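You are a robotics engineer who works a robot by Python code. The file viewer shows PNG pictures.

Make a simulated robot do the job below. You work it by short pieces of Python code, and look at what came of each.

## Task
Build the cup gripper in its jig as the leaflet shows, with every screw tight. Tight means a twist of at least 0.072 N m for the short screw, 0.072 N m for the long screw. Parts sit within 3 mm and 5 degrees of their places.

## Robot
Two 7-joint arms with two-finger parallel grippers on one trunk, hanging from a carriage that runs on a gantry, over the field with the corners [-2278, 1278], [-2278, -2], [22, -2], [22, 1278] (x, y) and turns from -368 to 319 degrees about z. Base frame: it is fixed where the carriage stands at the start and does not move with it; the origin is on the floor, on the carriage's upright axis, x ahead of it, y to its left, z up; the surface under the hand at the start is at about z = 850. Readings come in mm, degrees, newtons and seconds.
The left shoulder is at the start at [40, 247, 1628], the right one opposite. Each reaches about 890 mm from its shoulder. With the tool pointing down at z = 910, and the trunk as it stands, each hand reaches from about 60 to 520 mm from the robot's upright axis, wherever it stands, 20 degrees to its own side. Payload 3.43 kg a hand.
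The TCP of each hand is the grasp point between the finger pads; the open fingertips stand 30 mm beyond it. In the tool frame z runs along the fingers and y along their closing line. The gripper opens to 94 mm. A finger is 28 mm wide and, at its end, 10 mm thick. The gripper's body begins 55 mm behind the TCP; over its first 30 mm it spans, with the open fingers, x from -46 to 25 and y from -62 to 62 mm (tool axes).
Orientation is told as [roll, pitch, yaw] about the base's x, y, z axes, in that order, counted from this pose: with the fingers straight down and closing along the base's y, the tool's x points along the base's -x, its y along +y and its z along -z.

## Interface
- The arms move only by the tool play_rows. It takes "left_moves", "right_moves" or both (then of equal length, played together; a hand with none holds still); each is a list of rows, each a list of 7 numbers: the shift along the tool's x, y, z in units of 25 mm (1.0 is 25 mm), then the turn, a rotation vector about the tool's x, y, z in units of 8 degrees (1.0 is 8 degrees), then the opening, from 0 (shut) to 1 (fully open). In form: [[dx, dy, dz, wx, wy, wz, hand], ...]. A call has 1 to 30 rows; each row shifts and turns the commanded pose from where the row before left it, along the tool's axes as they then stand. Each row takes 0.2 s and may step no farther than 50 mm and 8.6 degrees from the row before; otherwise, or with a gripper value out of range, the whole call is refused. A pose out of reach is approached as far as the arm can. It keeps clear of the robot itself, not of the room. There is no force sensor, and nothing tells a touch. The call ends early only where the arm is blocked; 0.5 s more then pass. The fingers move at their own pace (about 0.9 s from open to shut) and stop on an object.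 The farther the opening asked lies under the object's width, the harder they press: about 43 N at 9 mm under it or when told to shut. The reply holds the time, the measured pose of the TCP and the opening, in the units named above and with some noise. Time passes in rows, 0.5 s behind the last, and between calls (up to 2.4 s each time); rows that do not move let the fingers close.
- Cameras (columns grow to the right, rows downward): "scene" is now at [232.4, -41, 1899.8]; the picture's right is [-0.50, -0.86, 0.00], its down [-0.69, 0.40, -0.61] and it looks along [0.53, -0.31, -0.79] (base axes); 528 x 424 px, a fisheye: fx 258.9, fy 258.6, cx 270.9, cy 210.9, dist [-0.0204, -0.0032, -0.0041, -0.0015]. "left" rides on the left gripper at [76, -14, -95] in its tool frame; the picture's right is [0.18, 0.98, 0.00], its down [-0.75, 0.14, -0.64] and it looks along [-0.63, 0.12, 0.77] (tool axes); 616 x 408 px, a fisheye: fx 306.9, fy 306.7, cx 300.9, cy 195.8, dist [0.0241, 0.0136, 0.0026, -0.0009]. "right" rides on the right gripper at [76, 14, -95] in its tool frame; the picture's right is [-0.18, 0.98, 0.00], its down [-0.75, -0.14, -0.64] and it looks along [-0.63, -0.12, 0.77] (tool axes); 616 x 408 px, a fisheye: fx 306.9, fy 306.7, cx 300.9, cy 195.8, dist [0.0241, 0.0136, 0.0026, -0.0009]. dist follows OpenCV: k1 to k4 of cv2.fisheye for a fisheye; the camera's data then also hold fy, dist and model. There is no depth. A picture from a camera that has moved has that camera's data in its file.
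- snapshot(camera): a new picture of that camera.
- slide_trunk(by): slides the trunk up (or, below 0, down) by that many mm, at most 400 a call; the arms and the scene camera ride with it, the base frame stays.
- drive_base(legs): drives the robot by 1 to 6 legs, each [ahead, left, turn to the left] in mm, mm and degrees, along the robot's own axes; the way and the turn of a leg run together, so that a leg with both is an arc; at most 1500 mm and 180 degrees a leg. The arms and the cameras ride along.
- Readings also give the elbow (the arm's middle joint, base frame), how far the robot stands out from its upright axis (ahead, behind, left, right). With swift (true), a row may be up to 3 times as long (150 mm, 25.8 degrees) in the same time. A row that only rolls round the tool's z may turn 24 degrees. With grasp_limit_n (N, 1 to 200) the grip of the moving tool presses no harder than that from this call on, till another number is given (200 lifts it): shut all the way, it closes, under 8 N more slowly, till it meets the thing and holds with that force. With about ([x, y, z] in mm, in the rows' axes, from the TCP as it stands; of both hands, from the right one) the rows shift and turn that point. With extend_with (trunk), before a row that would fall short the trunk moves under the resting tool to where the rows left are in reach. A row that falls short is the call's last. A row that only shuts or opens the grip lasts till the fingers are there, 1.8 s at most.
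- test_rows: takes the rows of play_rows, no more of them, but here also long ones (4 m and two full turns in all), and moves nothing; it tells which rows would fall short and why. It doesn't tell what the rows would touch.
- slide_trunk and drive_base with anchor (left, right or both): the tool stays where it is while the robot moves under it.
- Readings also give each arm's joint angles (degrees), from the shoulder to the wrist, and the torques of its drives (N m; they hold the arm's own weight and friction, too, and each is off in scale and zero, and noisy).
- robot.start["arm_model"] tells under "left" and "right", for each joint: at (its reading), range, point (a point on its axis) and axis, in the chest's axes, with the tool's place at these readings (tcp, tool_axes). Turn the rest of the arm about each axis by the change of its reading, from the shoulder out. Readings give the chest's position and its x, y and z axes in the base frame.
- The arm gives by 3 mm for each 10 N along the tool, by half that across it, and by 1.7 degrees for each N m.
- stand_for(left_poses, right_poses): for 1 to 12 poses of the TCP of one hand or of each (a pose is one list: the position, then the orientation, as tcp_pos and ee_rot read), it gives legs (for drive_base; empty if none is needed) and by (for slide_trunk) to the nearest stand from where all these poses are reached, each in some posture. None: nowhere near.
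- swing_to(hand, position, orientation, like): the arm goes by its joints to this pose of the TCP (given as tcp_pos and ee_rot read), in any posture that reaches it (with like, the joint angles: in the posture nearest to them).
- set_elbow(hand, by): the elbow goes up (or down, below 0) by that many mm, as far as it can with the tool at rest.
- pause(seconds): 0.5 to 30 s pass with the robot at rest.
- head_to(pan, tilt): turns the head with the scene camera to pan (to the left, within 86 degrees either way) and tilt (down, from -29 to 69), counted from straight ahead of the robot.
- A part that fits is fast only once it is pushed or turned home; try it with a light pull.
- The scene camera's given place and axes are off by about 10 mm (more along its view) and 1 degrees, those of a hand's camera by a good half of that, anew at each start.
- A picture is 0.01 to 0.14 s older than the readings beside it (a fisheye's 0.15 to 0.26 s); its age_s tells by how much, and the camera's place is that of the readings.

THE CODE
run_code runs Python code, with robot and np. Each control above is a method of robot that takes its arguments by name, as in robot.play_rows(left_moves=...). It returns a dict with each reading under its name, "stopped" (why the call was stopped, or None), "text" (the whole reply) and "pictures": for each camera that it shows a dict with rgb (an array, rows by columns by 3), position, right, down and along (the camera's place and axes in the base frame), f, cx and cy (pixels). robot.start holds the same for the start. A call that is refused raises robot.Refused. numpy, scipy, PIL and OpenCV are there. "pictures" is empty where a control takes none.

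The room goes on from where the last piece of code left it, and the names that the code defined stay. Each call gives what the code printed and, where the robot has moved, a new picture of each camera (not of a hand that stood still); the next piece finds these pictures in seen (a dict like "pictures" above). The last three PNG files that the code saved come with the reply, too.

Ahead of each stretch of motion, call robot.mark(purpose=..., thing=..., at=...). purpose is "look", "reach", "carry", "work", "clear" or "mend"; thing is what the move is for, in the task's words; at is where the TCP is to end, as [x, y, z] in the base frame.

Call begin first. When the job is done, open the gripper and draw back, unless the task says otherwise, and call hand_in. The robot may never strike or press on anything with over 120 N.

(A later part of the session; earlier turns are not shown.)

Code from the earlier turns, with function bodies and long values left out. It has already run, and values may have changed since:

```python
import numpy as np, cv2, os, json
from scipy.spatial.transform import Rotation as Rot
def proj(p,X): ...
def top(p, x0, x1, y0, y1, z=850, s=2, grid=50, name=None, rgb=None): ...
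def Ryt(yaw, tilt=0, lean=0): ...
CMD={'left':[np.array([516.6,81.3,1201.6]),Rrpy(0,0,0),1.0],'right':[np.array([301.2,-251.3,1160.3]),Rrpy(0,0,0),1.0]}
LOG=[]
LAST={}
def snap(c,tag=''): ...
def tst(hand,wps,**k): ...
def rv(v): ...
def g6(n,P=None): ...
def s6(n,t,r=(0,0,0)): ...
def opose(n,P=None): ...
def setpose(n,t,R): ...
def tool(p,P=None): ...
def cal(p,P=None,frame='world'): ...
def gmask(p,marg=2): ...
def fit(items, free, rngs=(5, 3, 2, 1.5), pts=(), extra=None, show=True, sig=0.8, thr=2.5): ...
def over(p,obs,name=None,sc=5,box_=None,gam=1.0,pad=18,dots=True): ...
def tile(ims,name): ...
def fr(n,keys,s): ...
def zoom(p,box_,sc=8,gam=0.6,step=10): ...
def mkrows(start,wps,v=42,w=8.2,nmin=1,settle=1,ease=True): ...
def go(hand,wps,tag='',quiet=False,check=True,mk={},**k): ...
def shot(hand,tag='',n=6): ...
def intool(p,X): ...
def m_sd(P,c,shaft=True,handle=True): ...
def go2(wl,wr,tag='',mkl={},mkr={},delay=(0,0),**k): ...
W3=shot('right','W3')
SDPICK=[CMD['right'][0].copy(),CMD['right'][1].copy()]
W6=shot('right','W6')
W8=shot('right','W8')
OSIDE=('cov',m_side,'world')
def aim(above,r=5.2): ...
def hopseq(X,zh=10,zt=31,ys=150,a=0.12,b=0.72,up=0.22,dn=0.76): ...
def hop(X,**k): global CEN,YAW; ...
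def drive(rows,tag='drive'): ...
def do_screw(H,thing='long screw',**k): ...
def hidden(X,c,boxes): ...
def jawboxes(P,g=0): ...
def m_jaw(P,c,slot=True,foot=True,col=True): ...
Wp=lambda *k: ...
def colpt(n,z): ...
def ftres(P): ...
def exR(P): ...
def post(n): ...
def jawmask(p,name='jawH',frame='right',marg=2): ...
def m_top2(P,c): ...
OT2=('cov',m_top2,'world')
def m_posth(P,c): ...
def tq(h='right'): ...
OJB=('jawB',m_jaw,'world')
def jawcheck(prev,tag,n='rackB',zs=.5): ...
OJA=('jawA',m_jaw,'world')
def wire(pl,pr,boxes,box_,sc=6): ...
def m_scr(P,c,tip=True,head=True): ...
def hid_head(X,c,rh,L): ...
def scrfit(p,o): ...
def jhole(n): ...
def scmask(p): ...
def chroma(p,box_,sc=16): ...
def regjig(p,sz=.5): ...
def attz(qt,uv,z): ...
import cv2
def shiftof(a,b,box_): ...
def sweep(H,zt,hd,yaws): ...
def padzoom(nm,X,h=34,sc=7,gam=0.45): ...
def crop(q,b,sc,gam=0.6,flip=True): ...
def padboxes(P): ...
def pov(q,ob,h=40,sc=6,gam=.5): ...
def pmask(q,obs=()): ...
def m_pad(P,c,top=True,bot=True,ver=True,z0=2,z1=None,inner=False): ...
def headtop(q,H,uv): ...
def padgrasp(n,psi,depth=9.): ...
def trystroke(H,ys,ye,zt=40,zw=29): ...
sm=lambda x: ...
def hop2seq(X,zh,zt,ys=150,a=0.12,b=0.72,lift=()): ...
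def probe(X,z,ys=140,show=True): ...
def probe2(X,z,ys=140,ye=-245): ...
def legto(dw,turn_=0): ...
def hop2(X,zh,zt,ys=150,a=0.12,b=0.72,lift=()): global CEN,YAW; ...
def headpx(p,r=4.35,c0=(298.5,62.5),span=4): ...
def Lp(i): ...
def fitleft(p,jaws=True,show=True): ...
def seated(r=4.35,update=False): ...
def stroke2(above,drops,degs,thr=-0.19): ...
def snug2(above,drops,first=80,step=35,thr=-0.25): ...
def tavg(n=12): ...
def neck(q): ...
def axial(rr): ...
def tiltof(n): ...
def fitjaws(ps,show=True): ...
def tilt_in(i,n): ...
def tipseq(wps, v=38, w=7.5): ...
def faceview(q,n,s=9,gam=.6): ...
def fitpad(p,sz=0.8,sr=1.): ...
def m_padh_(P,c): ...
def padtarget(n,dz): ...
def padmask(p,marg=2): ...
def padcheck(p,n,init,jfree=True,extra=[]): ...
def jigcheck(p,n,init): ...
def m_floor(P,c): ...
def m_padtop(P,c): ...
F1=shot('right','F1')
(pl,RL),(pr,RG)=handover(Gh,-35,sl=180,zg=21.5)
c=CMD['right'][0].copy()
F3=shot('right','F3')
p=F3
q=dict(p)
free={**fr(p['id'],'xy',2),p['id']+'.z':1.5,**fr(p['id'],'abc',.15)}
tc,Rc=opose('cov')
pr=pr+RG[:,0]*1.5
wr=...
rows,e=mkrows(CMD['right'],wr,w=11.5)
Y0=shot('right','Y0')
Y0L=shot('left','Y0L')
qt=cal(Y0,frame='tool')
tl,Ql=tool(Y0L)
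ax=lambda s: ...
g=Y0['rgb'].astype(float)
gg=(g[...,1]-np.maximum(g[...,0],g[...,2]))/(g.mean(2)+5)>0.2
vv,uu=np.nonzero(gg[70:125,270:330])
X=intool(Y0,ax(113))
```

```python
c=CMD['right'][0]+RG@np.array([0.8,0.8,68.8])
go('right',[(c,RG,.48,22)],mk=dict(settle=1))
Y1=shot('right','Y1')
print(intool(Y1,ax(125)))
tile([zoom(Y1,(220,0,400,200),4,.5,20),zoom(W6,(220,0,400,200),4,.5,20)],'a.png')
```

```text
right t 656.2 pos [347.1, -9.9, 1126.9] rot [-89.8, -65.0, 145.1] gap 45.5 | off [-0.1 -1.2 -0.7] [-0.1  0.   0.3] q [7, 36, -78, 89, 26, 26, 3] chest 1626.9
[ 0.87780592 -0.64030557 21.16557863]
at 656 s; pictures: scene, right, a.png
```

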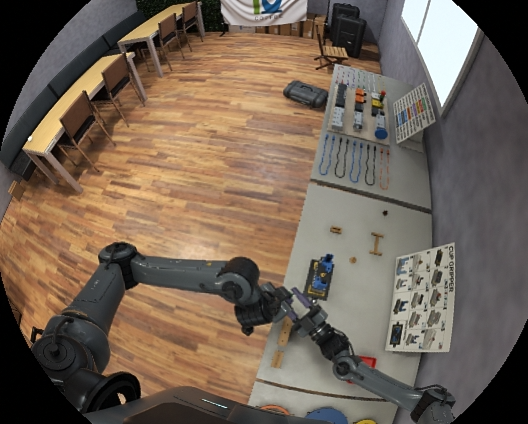

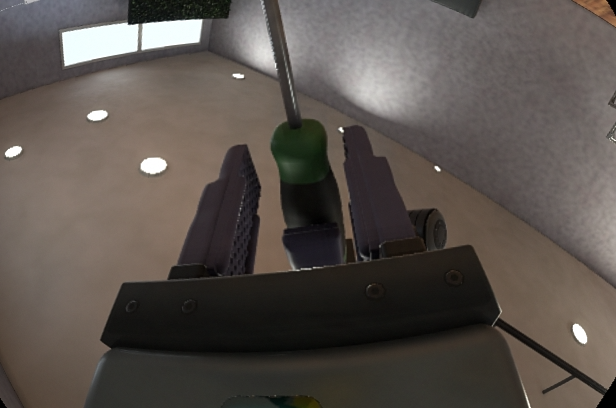

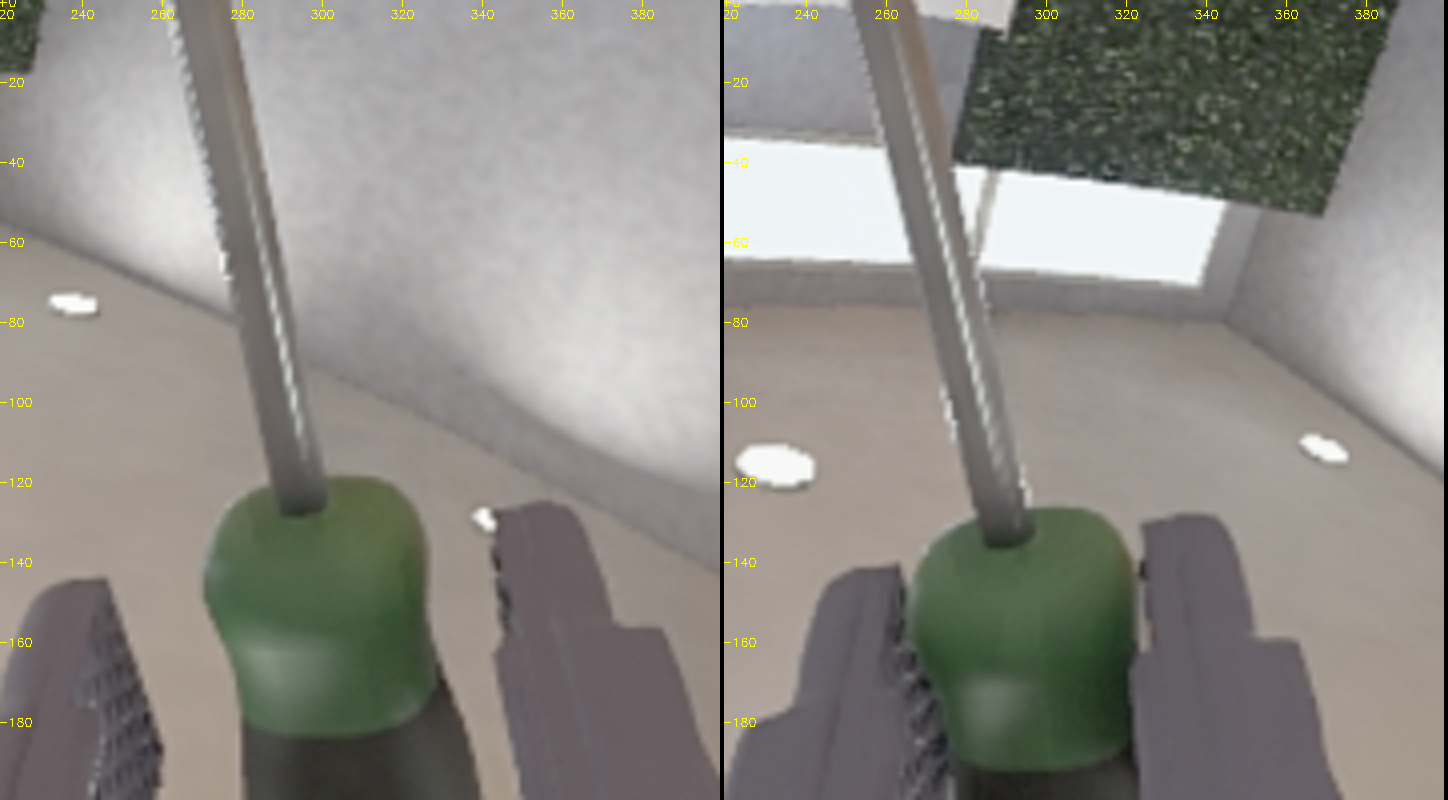

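```python
c=CMD['right'][0]+RG@np.array([3.6,1.6,0])
go('right',[(c,RG,.42),(c,RG,0)],mk=dict(settle=1),check=False)
Y2=shot('right','Y2')
assert 25<LAST['right_finger_gap']<30
robot.mark(purpose='clear',thing='screwdriver',at=[float(x) for x in pl-RL[:,2]*85+[-10,60,0]])
go('left',[(None,None,.55)],mk=dict(settle=0),check=False)
wl=[(pl-RL[:,2]*75,RL,.6,25),(pl-RL[:,2]*85+[-10,90,0],RL,1.)]
print(tst('left',wl))
Y3=shot('right','Y3')
tile([zoom(q,(240,0,380,200),3.6,.5,20) for q in (Y2,Y3,W6)],'a.png')
```

```text
right t 657.3 pos [347.2, -8.9, 1122.3] rot [-89.8, -65.1, 145.1] gap 27.0 | off [-0.  -0.1 -1.3] [-0.   0.1  0.3] q [7, 35, -77, 88, 26, 26, 3] chest 1626.9
left t 658.1 pos [340.9, 23.0, 1179.9] rot [0.0, -24.7, -35.3] gap 52.2 | off [-0.1 -0.3  0.1] [ 0.2  0.2 -0.3] q [39, 30, -79, 119, -66, -62, 116] chest 1626.9
(9, 'every row is in reach')
at 658 s; pictures: scene, right, left, a.png
```

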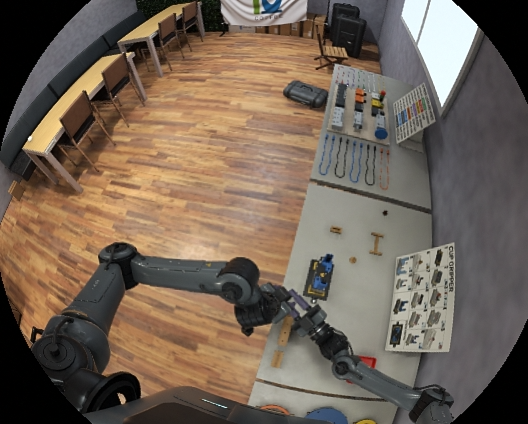

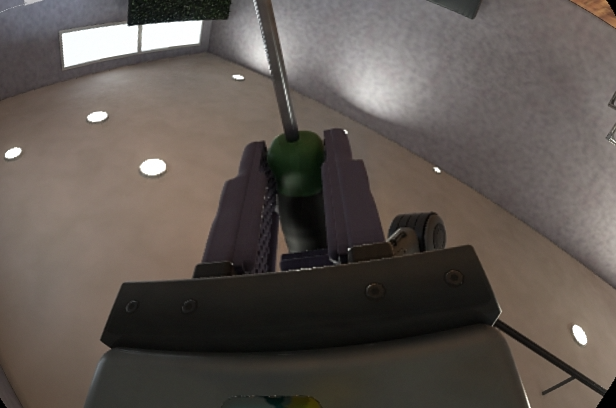

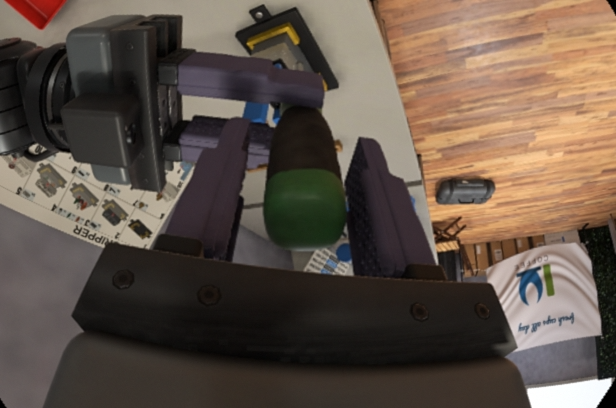

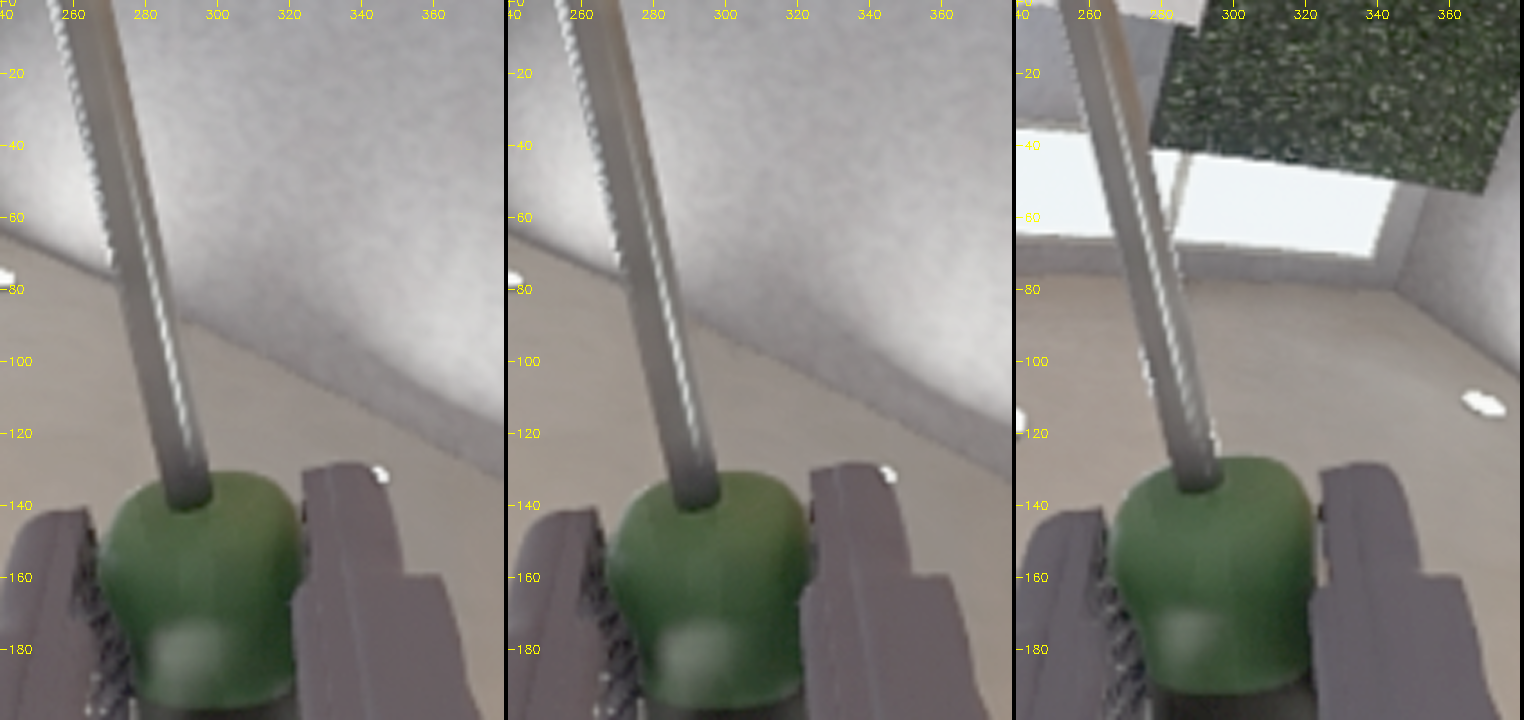

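```python
RS=SDPICK[1];PS=SDPICK[0]+RS@np.array([2.,0,0])
r_=Rot.from_matrix(RG.T@RS).as_rotvec(degrees=True);print(np.linalg.norm(r_))
c=CMD['right'][0].copy()
wr=[(c+[-32,-50,0],RG@rv(r_*.08),0,30),((330,-215,1060),RG@rv(r_*.6),0),(PS+[-3,12,70],RS,0),(PS+[0,0,12],RS,0,20)]
rows,e=mkrows(CMD['right'],wr);P,R,_=CMD['right']
for r in rows:
    P=P+R@np.array(r[:3])*25;R=R@rv(np.array(r[3:6])*8)
    print(P.round(),'tip',(P+R@[123,0,21]).round(),'end',(P+R@[-87,0,21]).round(),'cam',(P+R@[76,14,-95]).round())
print(len(rows),tst('right',wr))
```

```text
107.43442279935472
[ 340.  -20. 1124.] tip [ 392.  -34. 1011.] end [ 325.   20. 1203.] cam [ 298. -108. 1051.]
[ 328.  -39. 1124.] tip [ 373.  -57. 1009.] end [ 317.    2. 1203.] cam [ 280. -128. 1054.]
[ 315.  -59. 1124.] tip [ 355.  -79. 1007.] end [ 310.  -17. 1202.] cam [ 261. -147. 1058.]
[ 317.  -81. 1115.] tip [ 342. -108.  995.] end [ 324.  -36. 1192.] cam [ 250. -167. 1059.]
[ 319. -103. 1105.] tip [ 328. -136.  985.] end [ 338.  -57. 1180.] cam [ 240. -185. 1061.]
[ 322. -126. 1096.] tip [ 314. -163.  977.] end [ 352.  -78. 1166.] cam [ 232. -203. 1064.]
[ 324. -148. 1087.] tip [ 300. -188.  971.] end [ 365. -101. 1151.] cam [ 226. -219. 1068.]
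[ 326. -170. 1078.] tip [ 286. -212.  967.] end [ 377. -125. 1135.] cam [ 221. -234. 1073.]
[ 328. -193. 1069.] tip [ 273. -234.  965.] end [ 389. -149. 1118.] cam [ 219. -249. 1078.]
[ 330. -215. 1060.] tip [ 261. -256.  964.] end [ 399. -175. 1100.] cam [ 219. -262. 1083.]
[ 336. -237. 1042.] tip [ 255. -276.  955.] end [ 411. -201. 1074.] cam [ 225. -276. 1078.]
[ 342. -259. 1025.] tip [ 251. -294.  948.] end [ 422. -227. 1048.] cam [ 233. -289. 1072.]
[ 348. -281. 1007.] tip [ 247. -312.  941.] end [ 432. -254. 1021.] cam [ 243. -302. 1067.]
[ 354. -303.  990.] tip [ 245. -329.  935.] end [ 441. -281.  994.] cam [ 255. -316. 1060.]
[ 360. -325.  972.] tip [ 245. -345.  930.] end [ 448. -309.  967.] cam [ 268. -329. 1052.]
[ 366. -347.  955.] tip [ 246. -360.  924.] end [ 454. -337.  940.] cam [ 282. -342. 1044.]
[ 367. -350.  940.] tip [ 247. -363.  909.] end [ 455. -340.  925.] cam [ 283. -345. 1029.]
[ 368. -353.  924.] tip [ 248. -367.  894.] end [ 456. -343.  910.] cam [ 284. -348. 1014.]
[ 369. -356.  909.] tip [ 248. -370.  879.] end [ 456. -346.  895.] cam [ 285. -352.  998.]
[ 369. -358.  900.] tip [ 249. -372.  870.] end [ 457. -348.  886.] cam [ 285. -353.  989.]
[ 369. -359.  897.] tip [ 249. -372.  866.] end [ 457. -349.  882.] cam [ 285. -354.  986.]
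[ 369. -359.  897.] tip [ 249. -372.  866.] end [ 457. -349.  882.] cam [ 285. -354.  986.]
22 (22, 'every row is in reach')
at 658 s; pictures: scene
```

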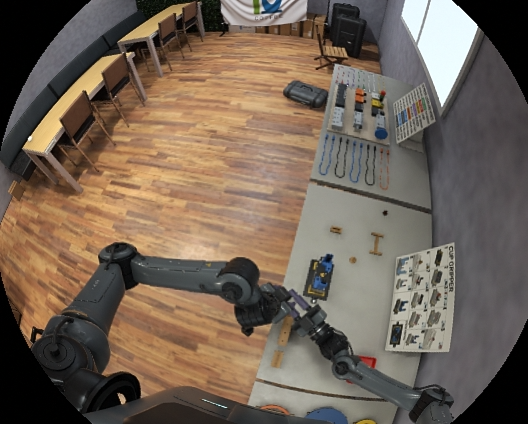

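```python
robot.mark(purpose='carry',thing='screwdriver',at=[float(x) for x in PS])
go2(wl,wr,delay=(0,5))
Z0=shot('right','Z0')
print(tq())
tile([cv2.resize(Z0['rgb'],None,fx=1.25,fy=1.25),cv2.resize(W3['rgb'],None,fx=1.25,fy=1.25)],'a.png')
```

```text
left t 663.7 pos [300.0, 133.5, 1257.2] rot [0.0, -24.9, -35.0] gap 94.0 | off [-1.5 -0.4  0.3] [ 0.1  0.1 -0. ] q [66, 50, -100, 144, -66, -52, 136] chest 1626.9
right t 663.7 pos [370.3, -358.7, 894.7] rot [0.3, -4.4, 6.4] gap 26.9 | off [ 1.   0.2 -1.9] [ 0.3 -0.1  0. ] q [16, 39, -57, 59, -35, -26, 71] chest 1626.9
[11.47, 9.51, 4.99, 3.28, 0.24, -0.11, 0.06]
at 664 s; pictures: scene, right, left, a.png
```

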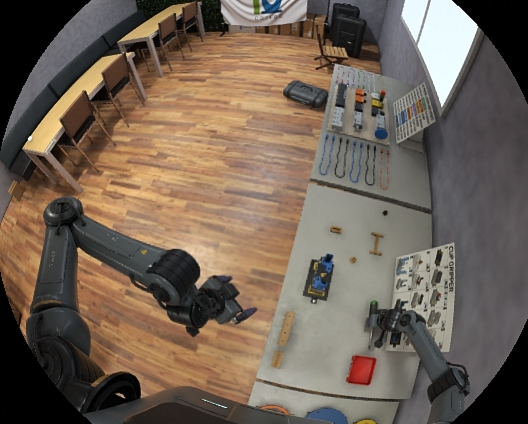

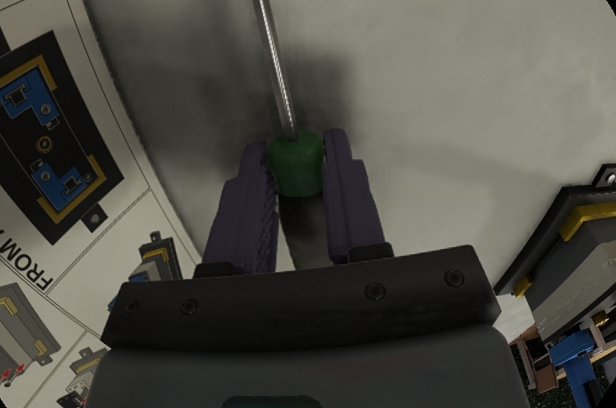

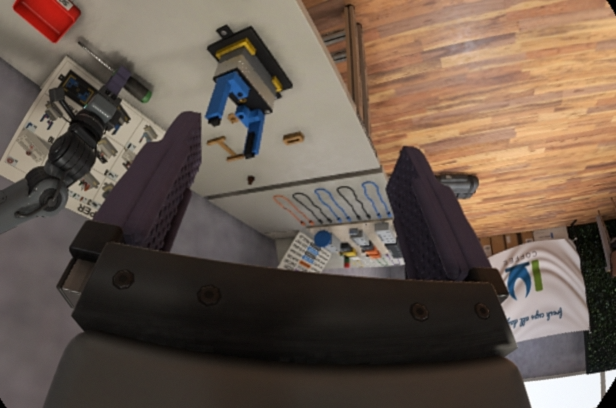

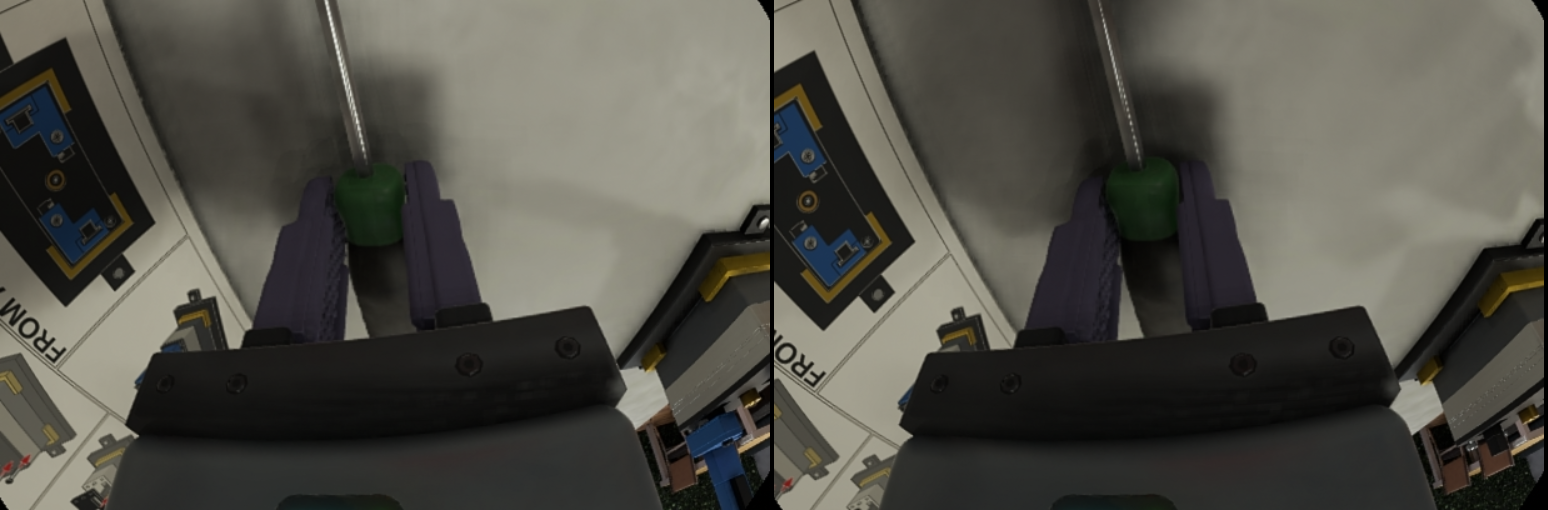

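```python
c=CMD['right'][0].copy()
go('right',[(c+[0,0,-7],None,None,5),(c+[0,0,-12.5],None,None,2.8)],mk=dict(settle=0,ease=False),check=False);print(tq())
Z1=shot('right','Z1')
tile([zoom(q,(220,0,400,260),3,.5,20) for q in (Z0,Z1,W3)],'a.png')
```

```text
right t 664.8 pos [371.4, -358.7, 883.7] rot [0.3, -4.5, 6.4] gap 26.9 | off [ 2.1  0.2 -0.4] [ 0.3 -0.2  0. ] q [17, 37, -58, 55, -33, -24, 70] chest 1627.0
[10.89, 8.92, 4.55, 1.62, 0.16, -0.04, -0.03]
at 665 s; pictures: scene, right, a.png
```

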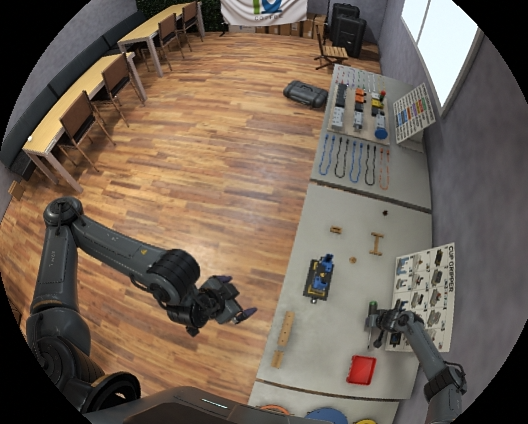

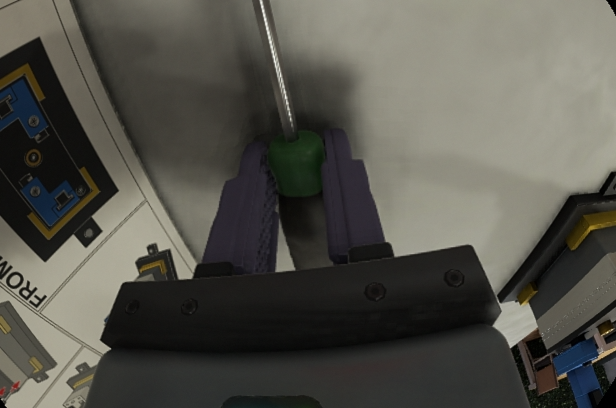

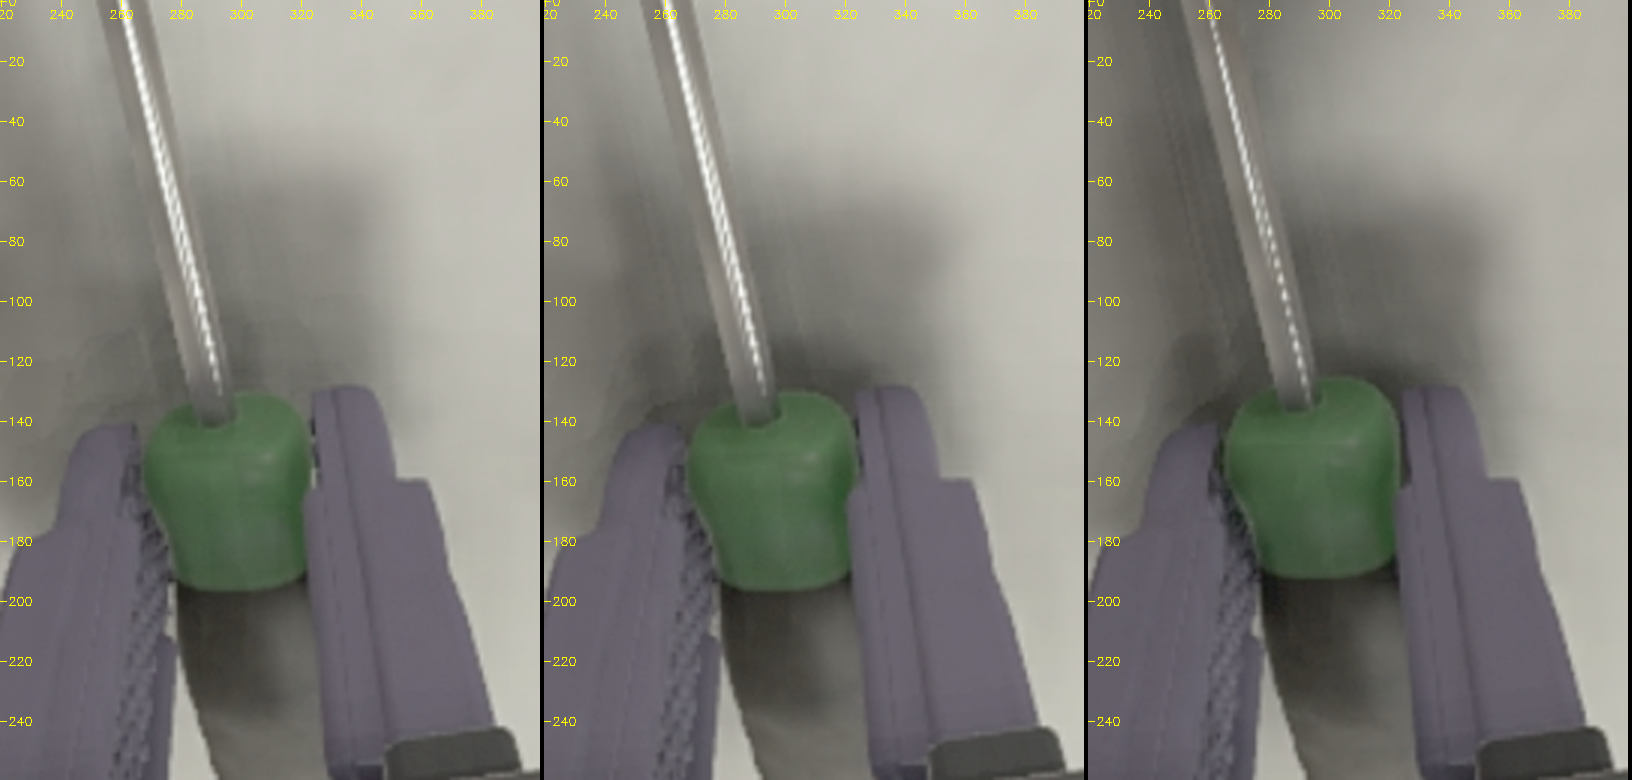

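```python
c=CMD['right'][0].copy()
end=c+[-50,45,190]
robot.mark(purpose='clear',thing='screwdriver',at=[float(x) for x in end])
go('right',[(c+[0,0,0.8],None,.5)],mk=dict(settle=1,ease=False),check=False)
go('right',[(c+[0,0,45],None,.6,20),(end,None,1.)],mk=dict(settle=2))
Z2=shot('right','Z2');Z2L=shot('left','Z2L');ZS=snap('scene','end')
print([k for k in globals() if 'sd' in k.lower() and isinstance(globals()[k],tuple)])
tile([over(Z2,[('sd0',m_sd,'world')],sc=4,box_=(150,20,400,260),gam=.6)],'a.png')
tile([zoom(Z2L,(150,0,330,180),5,.6,20),zoom(ZS,(260,200,470,410),4.3,.8,20)],'b.png')
```

```text
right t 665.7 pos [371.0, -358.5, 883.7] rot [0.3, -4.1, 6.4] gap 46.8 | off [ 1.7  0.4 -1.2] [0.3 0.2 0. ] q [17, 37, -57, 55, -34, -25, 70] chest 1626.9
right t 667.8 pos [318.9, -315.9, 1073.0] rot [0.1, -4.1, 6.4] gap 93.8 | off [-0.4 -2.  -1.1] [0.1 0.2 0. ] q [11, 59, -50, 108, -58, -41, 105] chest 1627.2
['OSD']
at 668 s; pictures: scene, right, a.png, b.png
```

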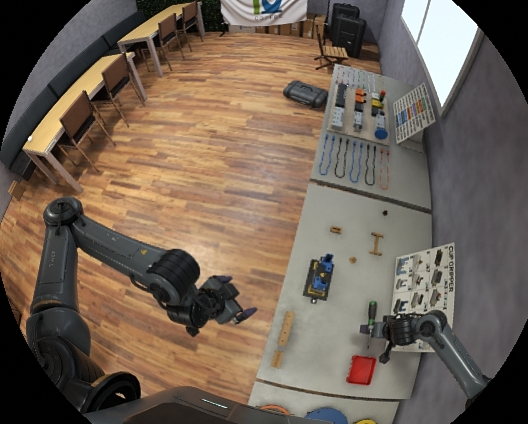

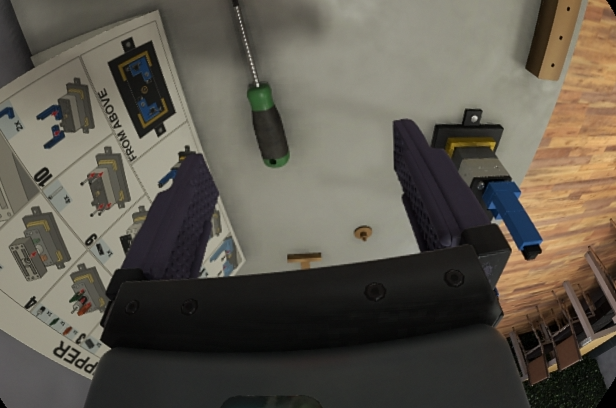

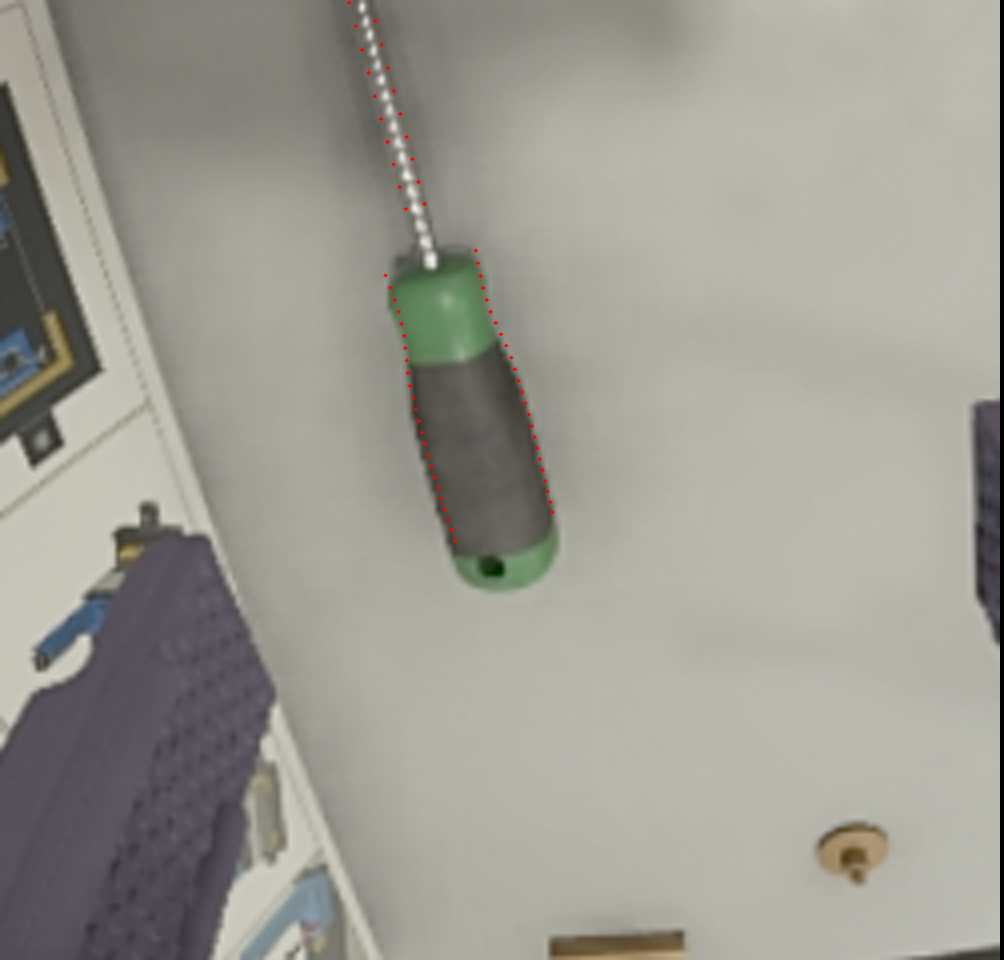

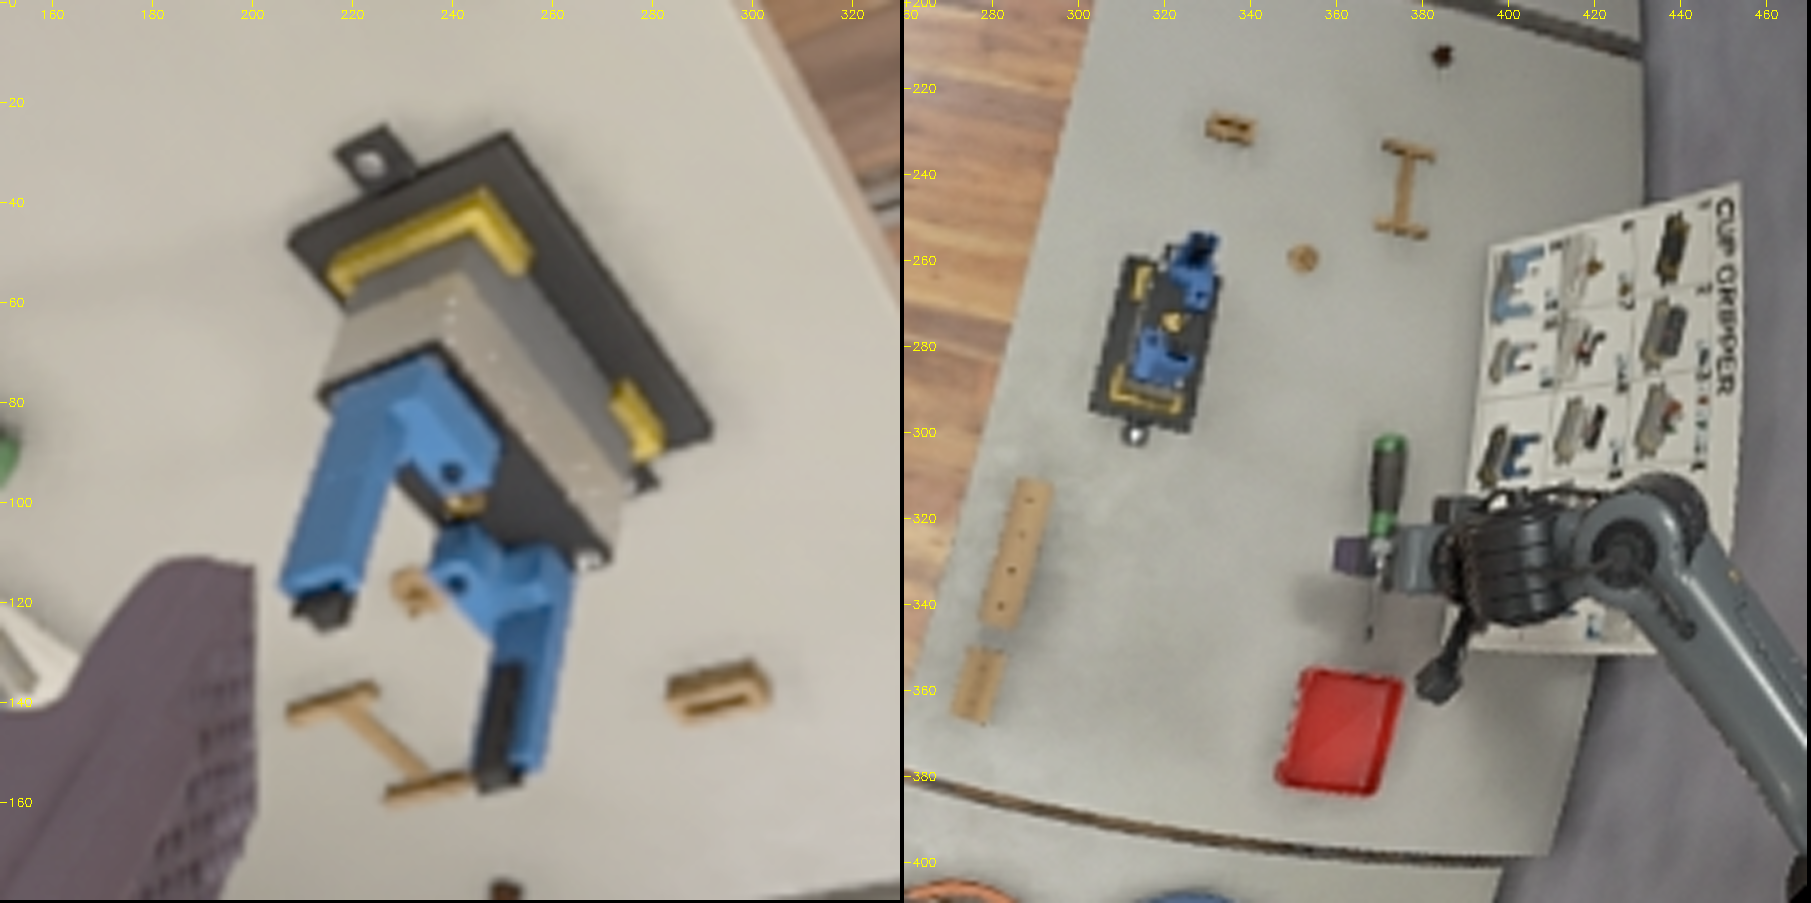

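```python
p0=robot.start['pictures']['scene']
cands=[(i,Lp(i)) for i in range(0,12) if LOG[i][1]=='scene']
print([(i,np.round(q['position'])) for i,q in cands])
a=top(p0,50,950,-600,50,z=850,s=0.85,grid=100);b=top(ZS,50,950,-600,50,z=850,s=0.85,grid=100)
tile([np.asarray(a),np.asarray(b)],'a.png')
```

```text
[(0, array([ 232.,  -41., 1900.])), (4, array([ 232.,  -41., 1900.])), (10, array([ 173.,  -72., 1739.]))]
at 668 s; pictures: a.png
```

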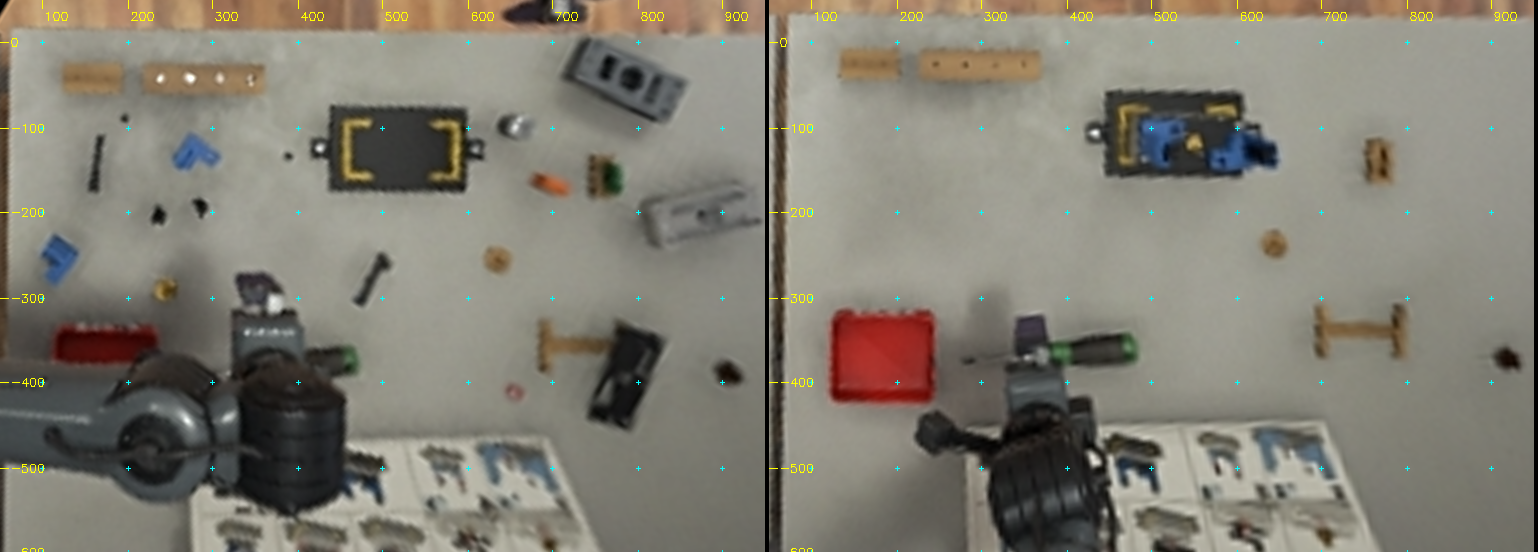

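Request:
hand_in()

```text
Handed in.
```

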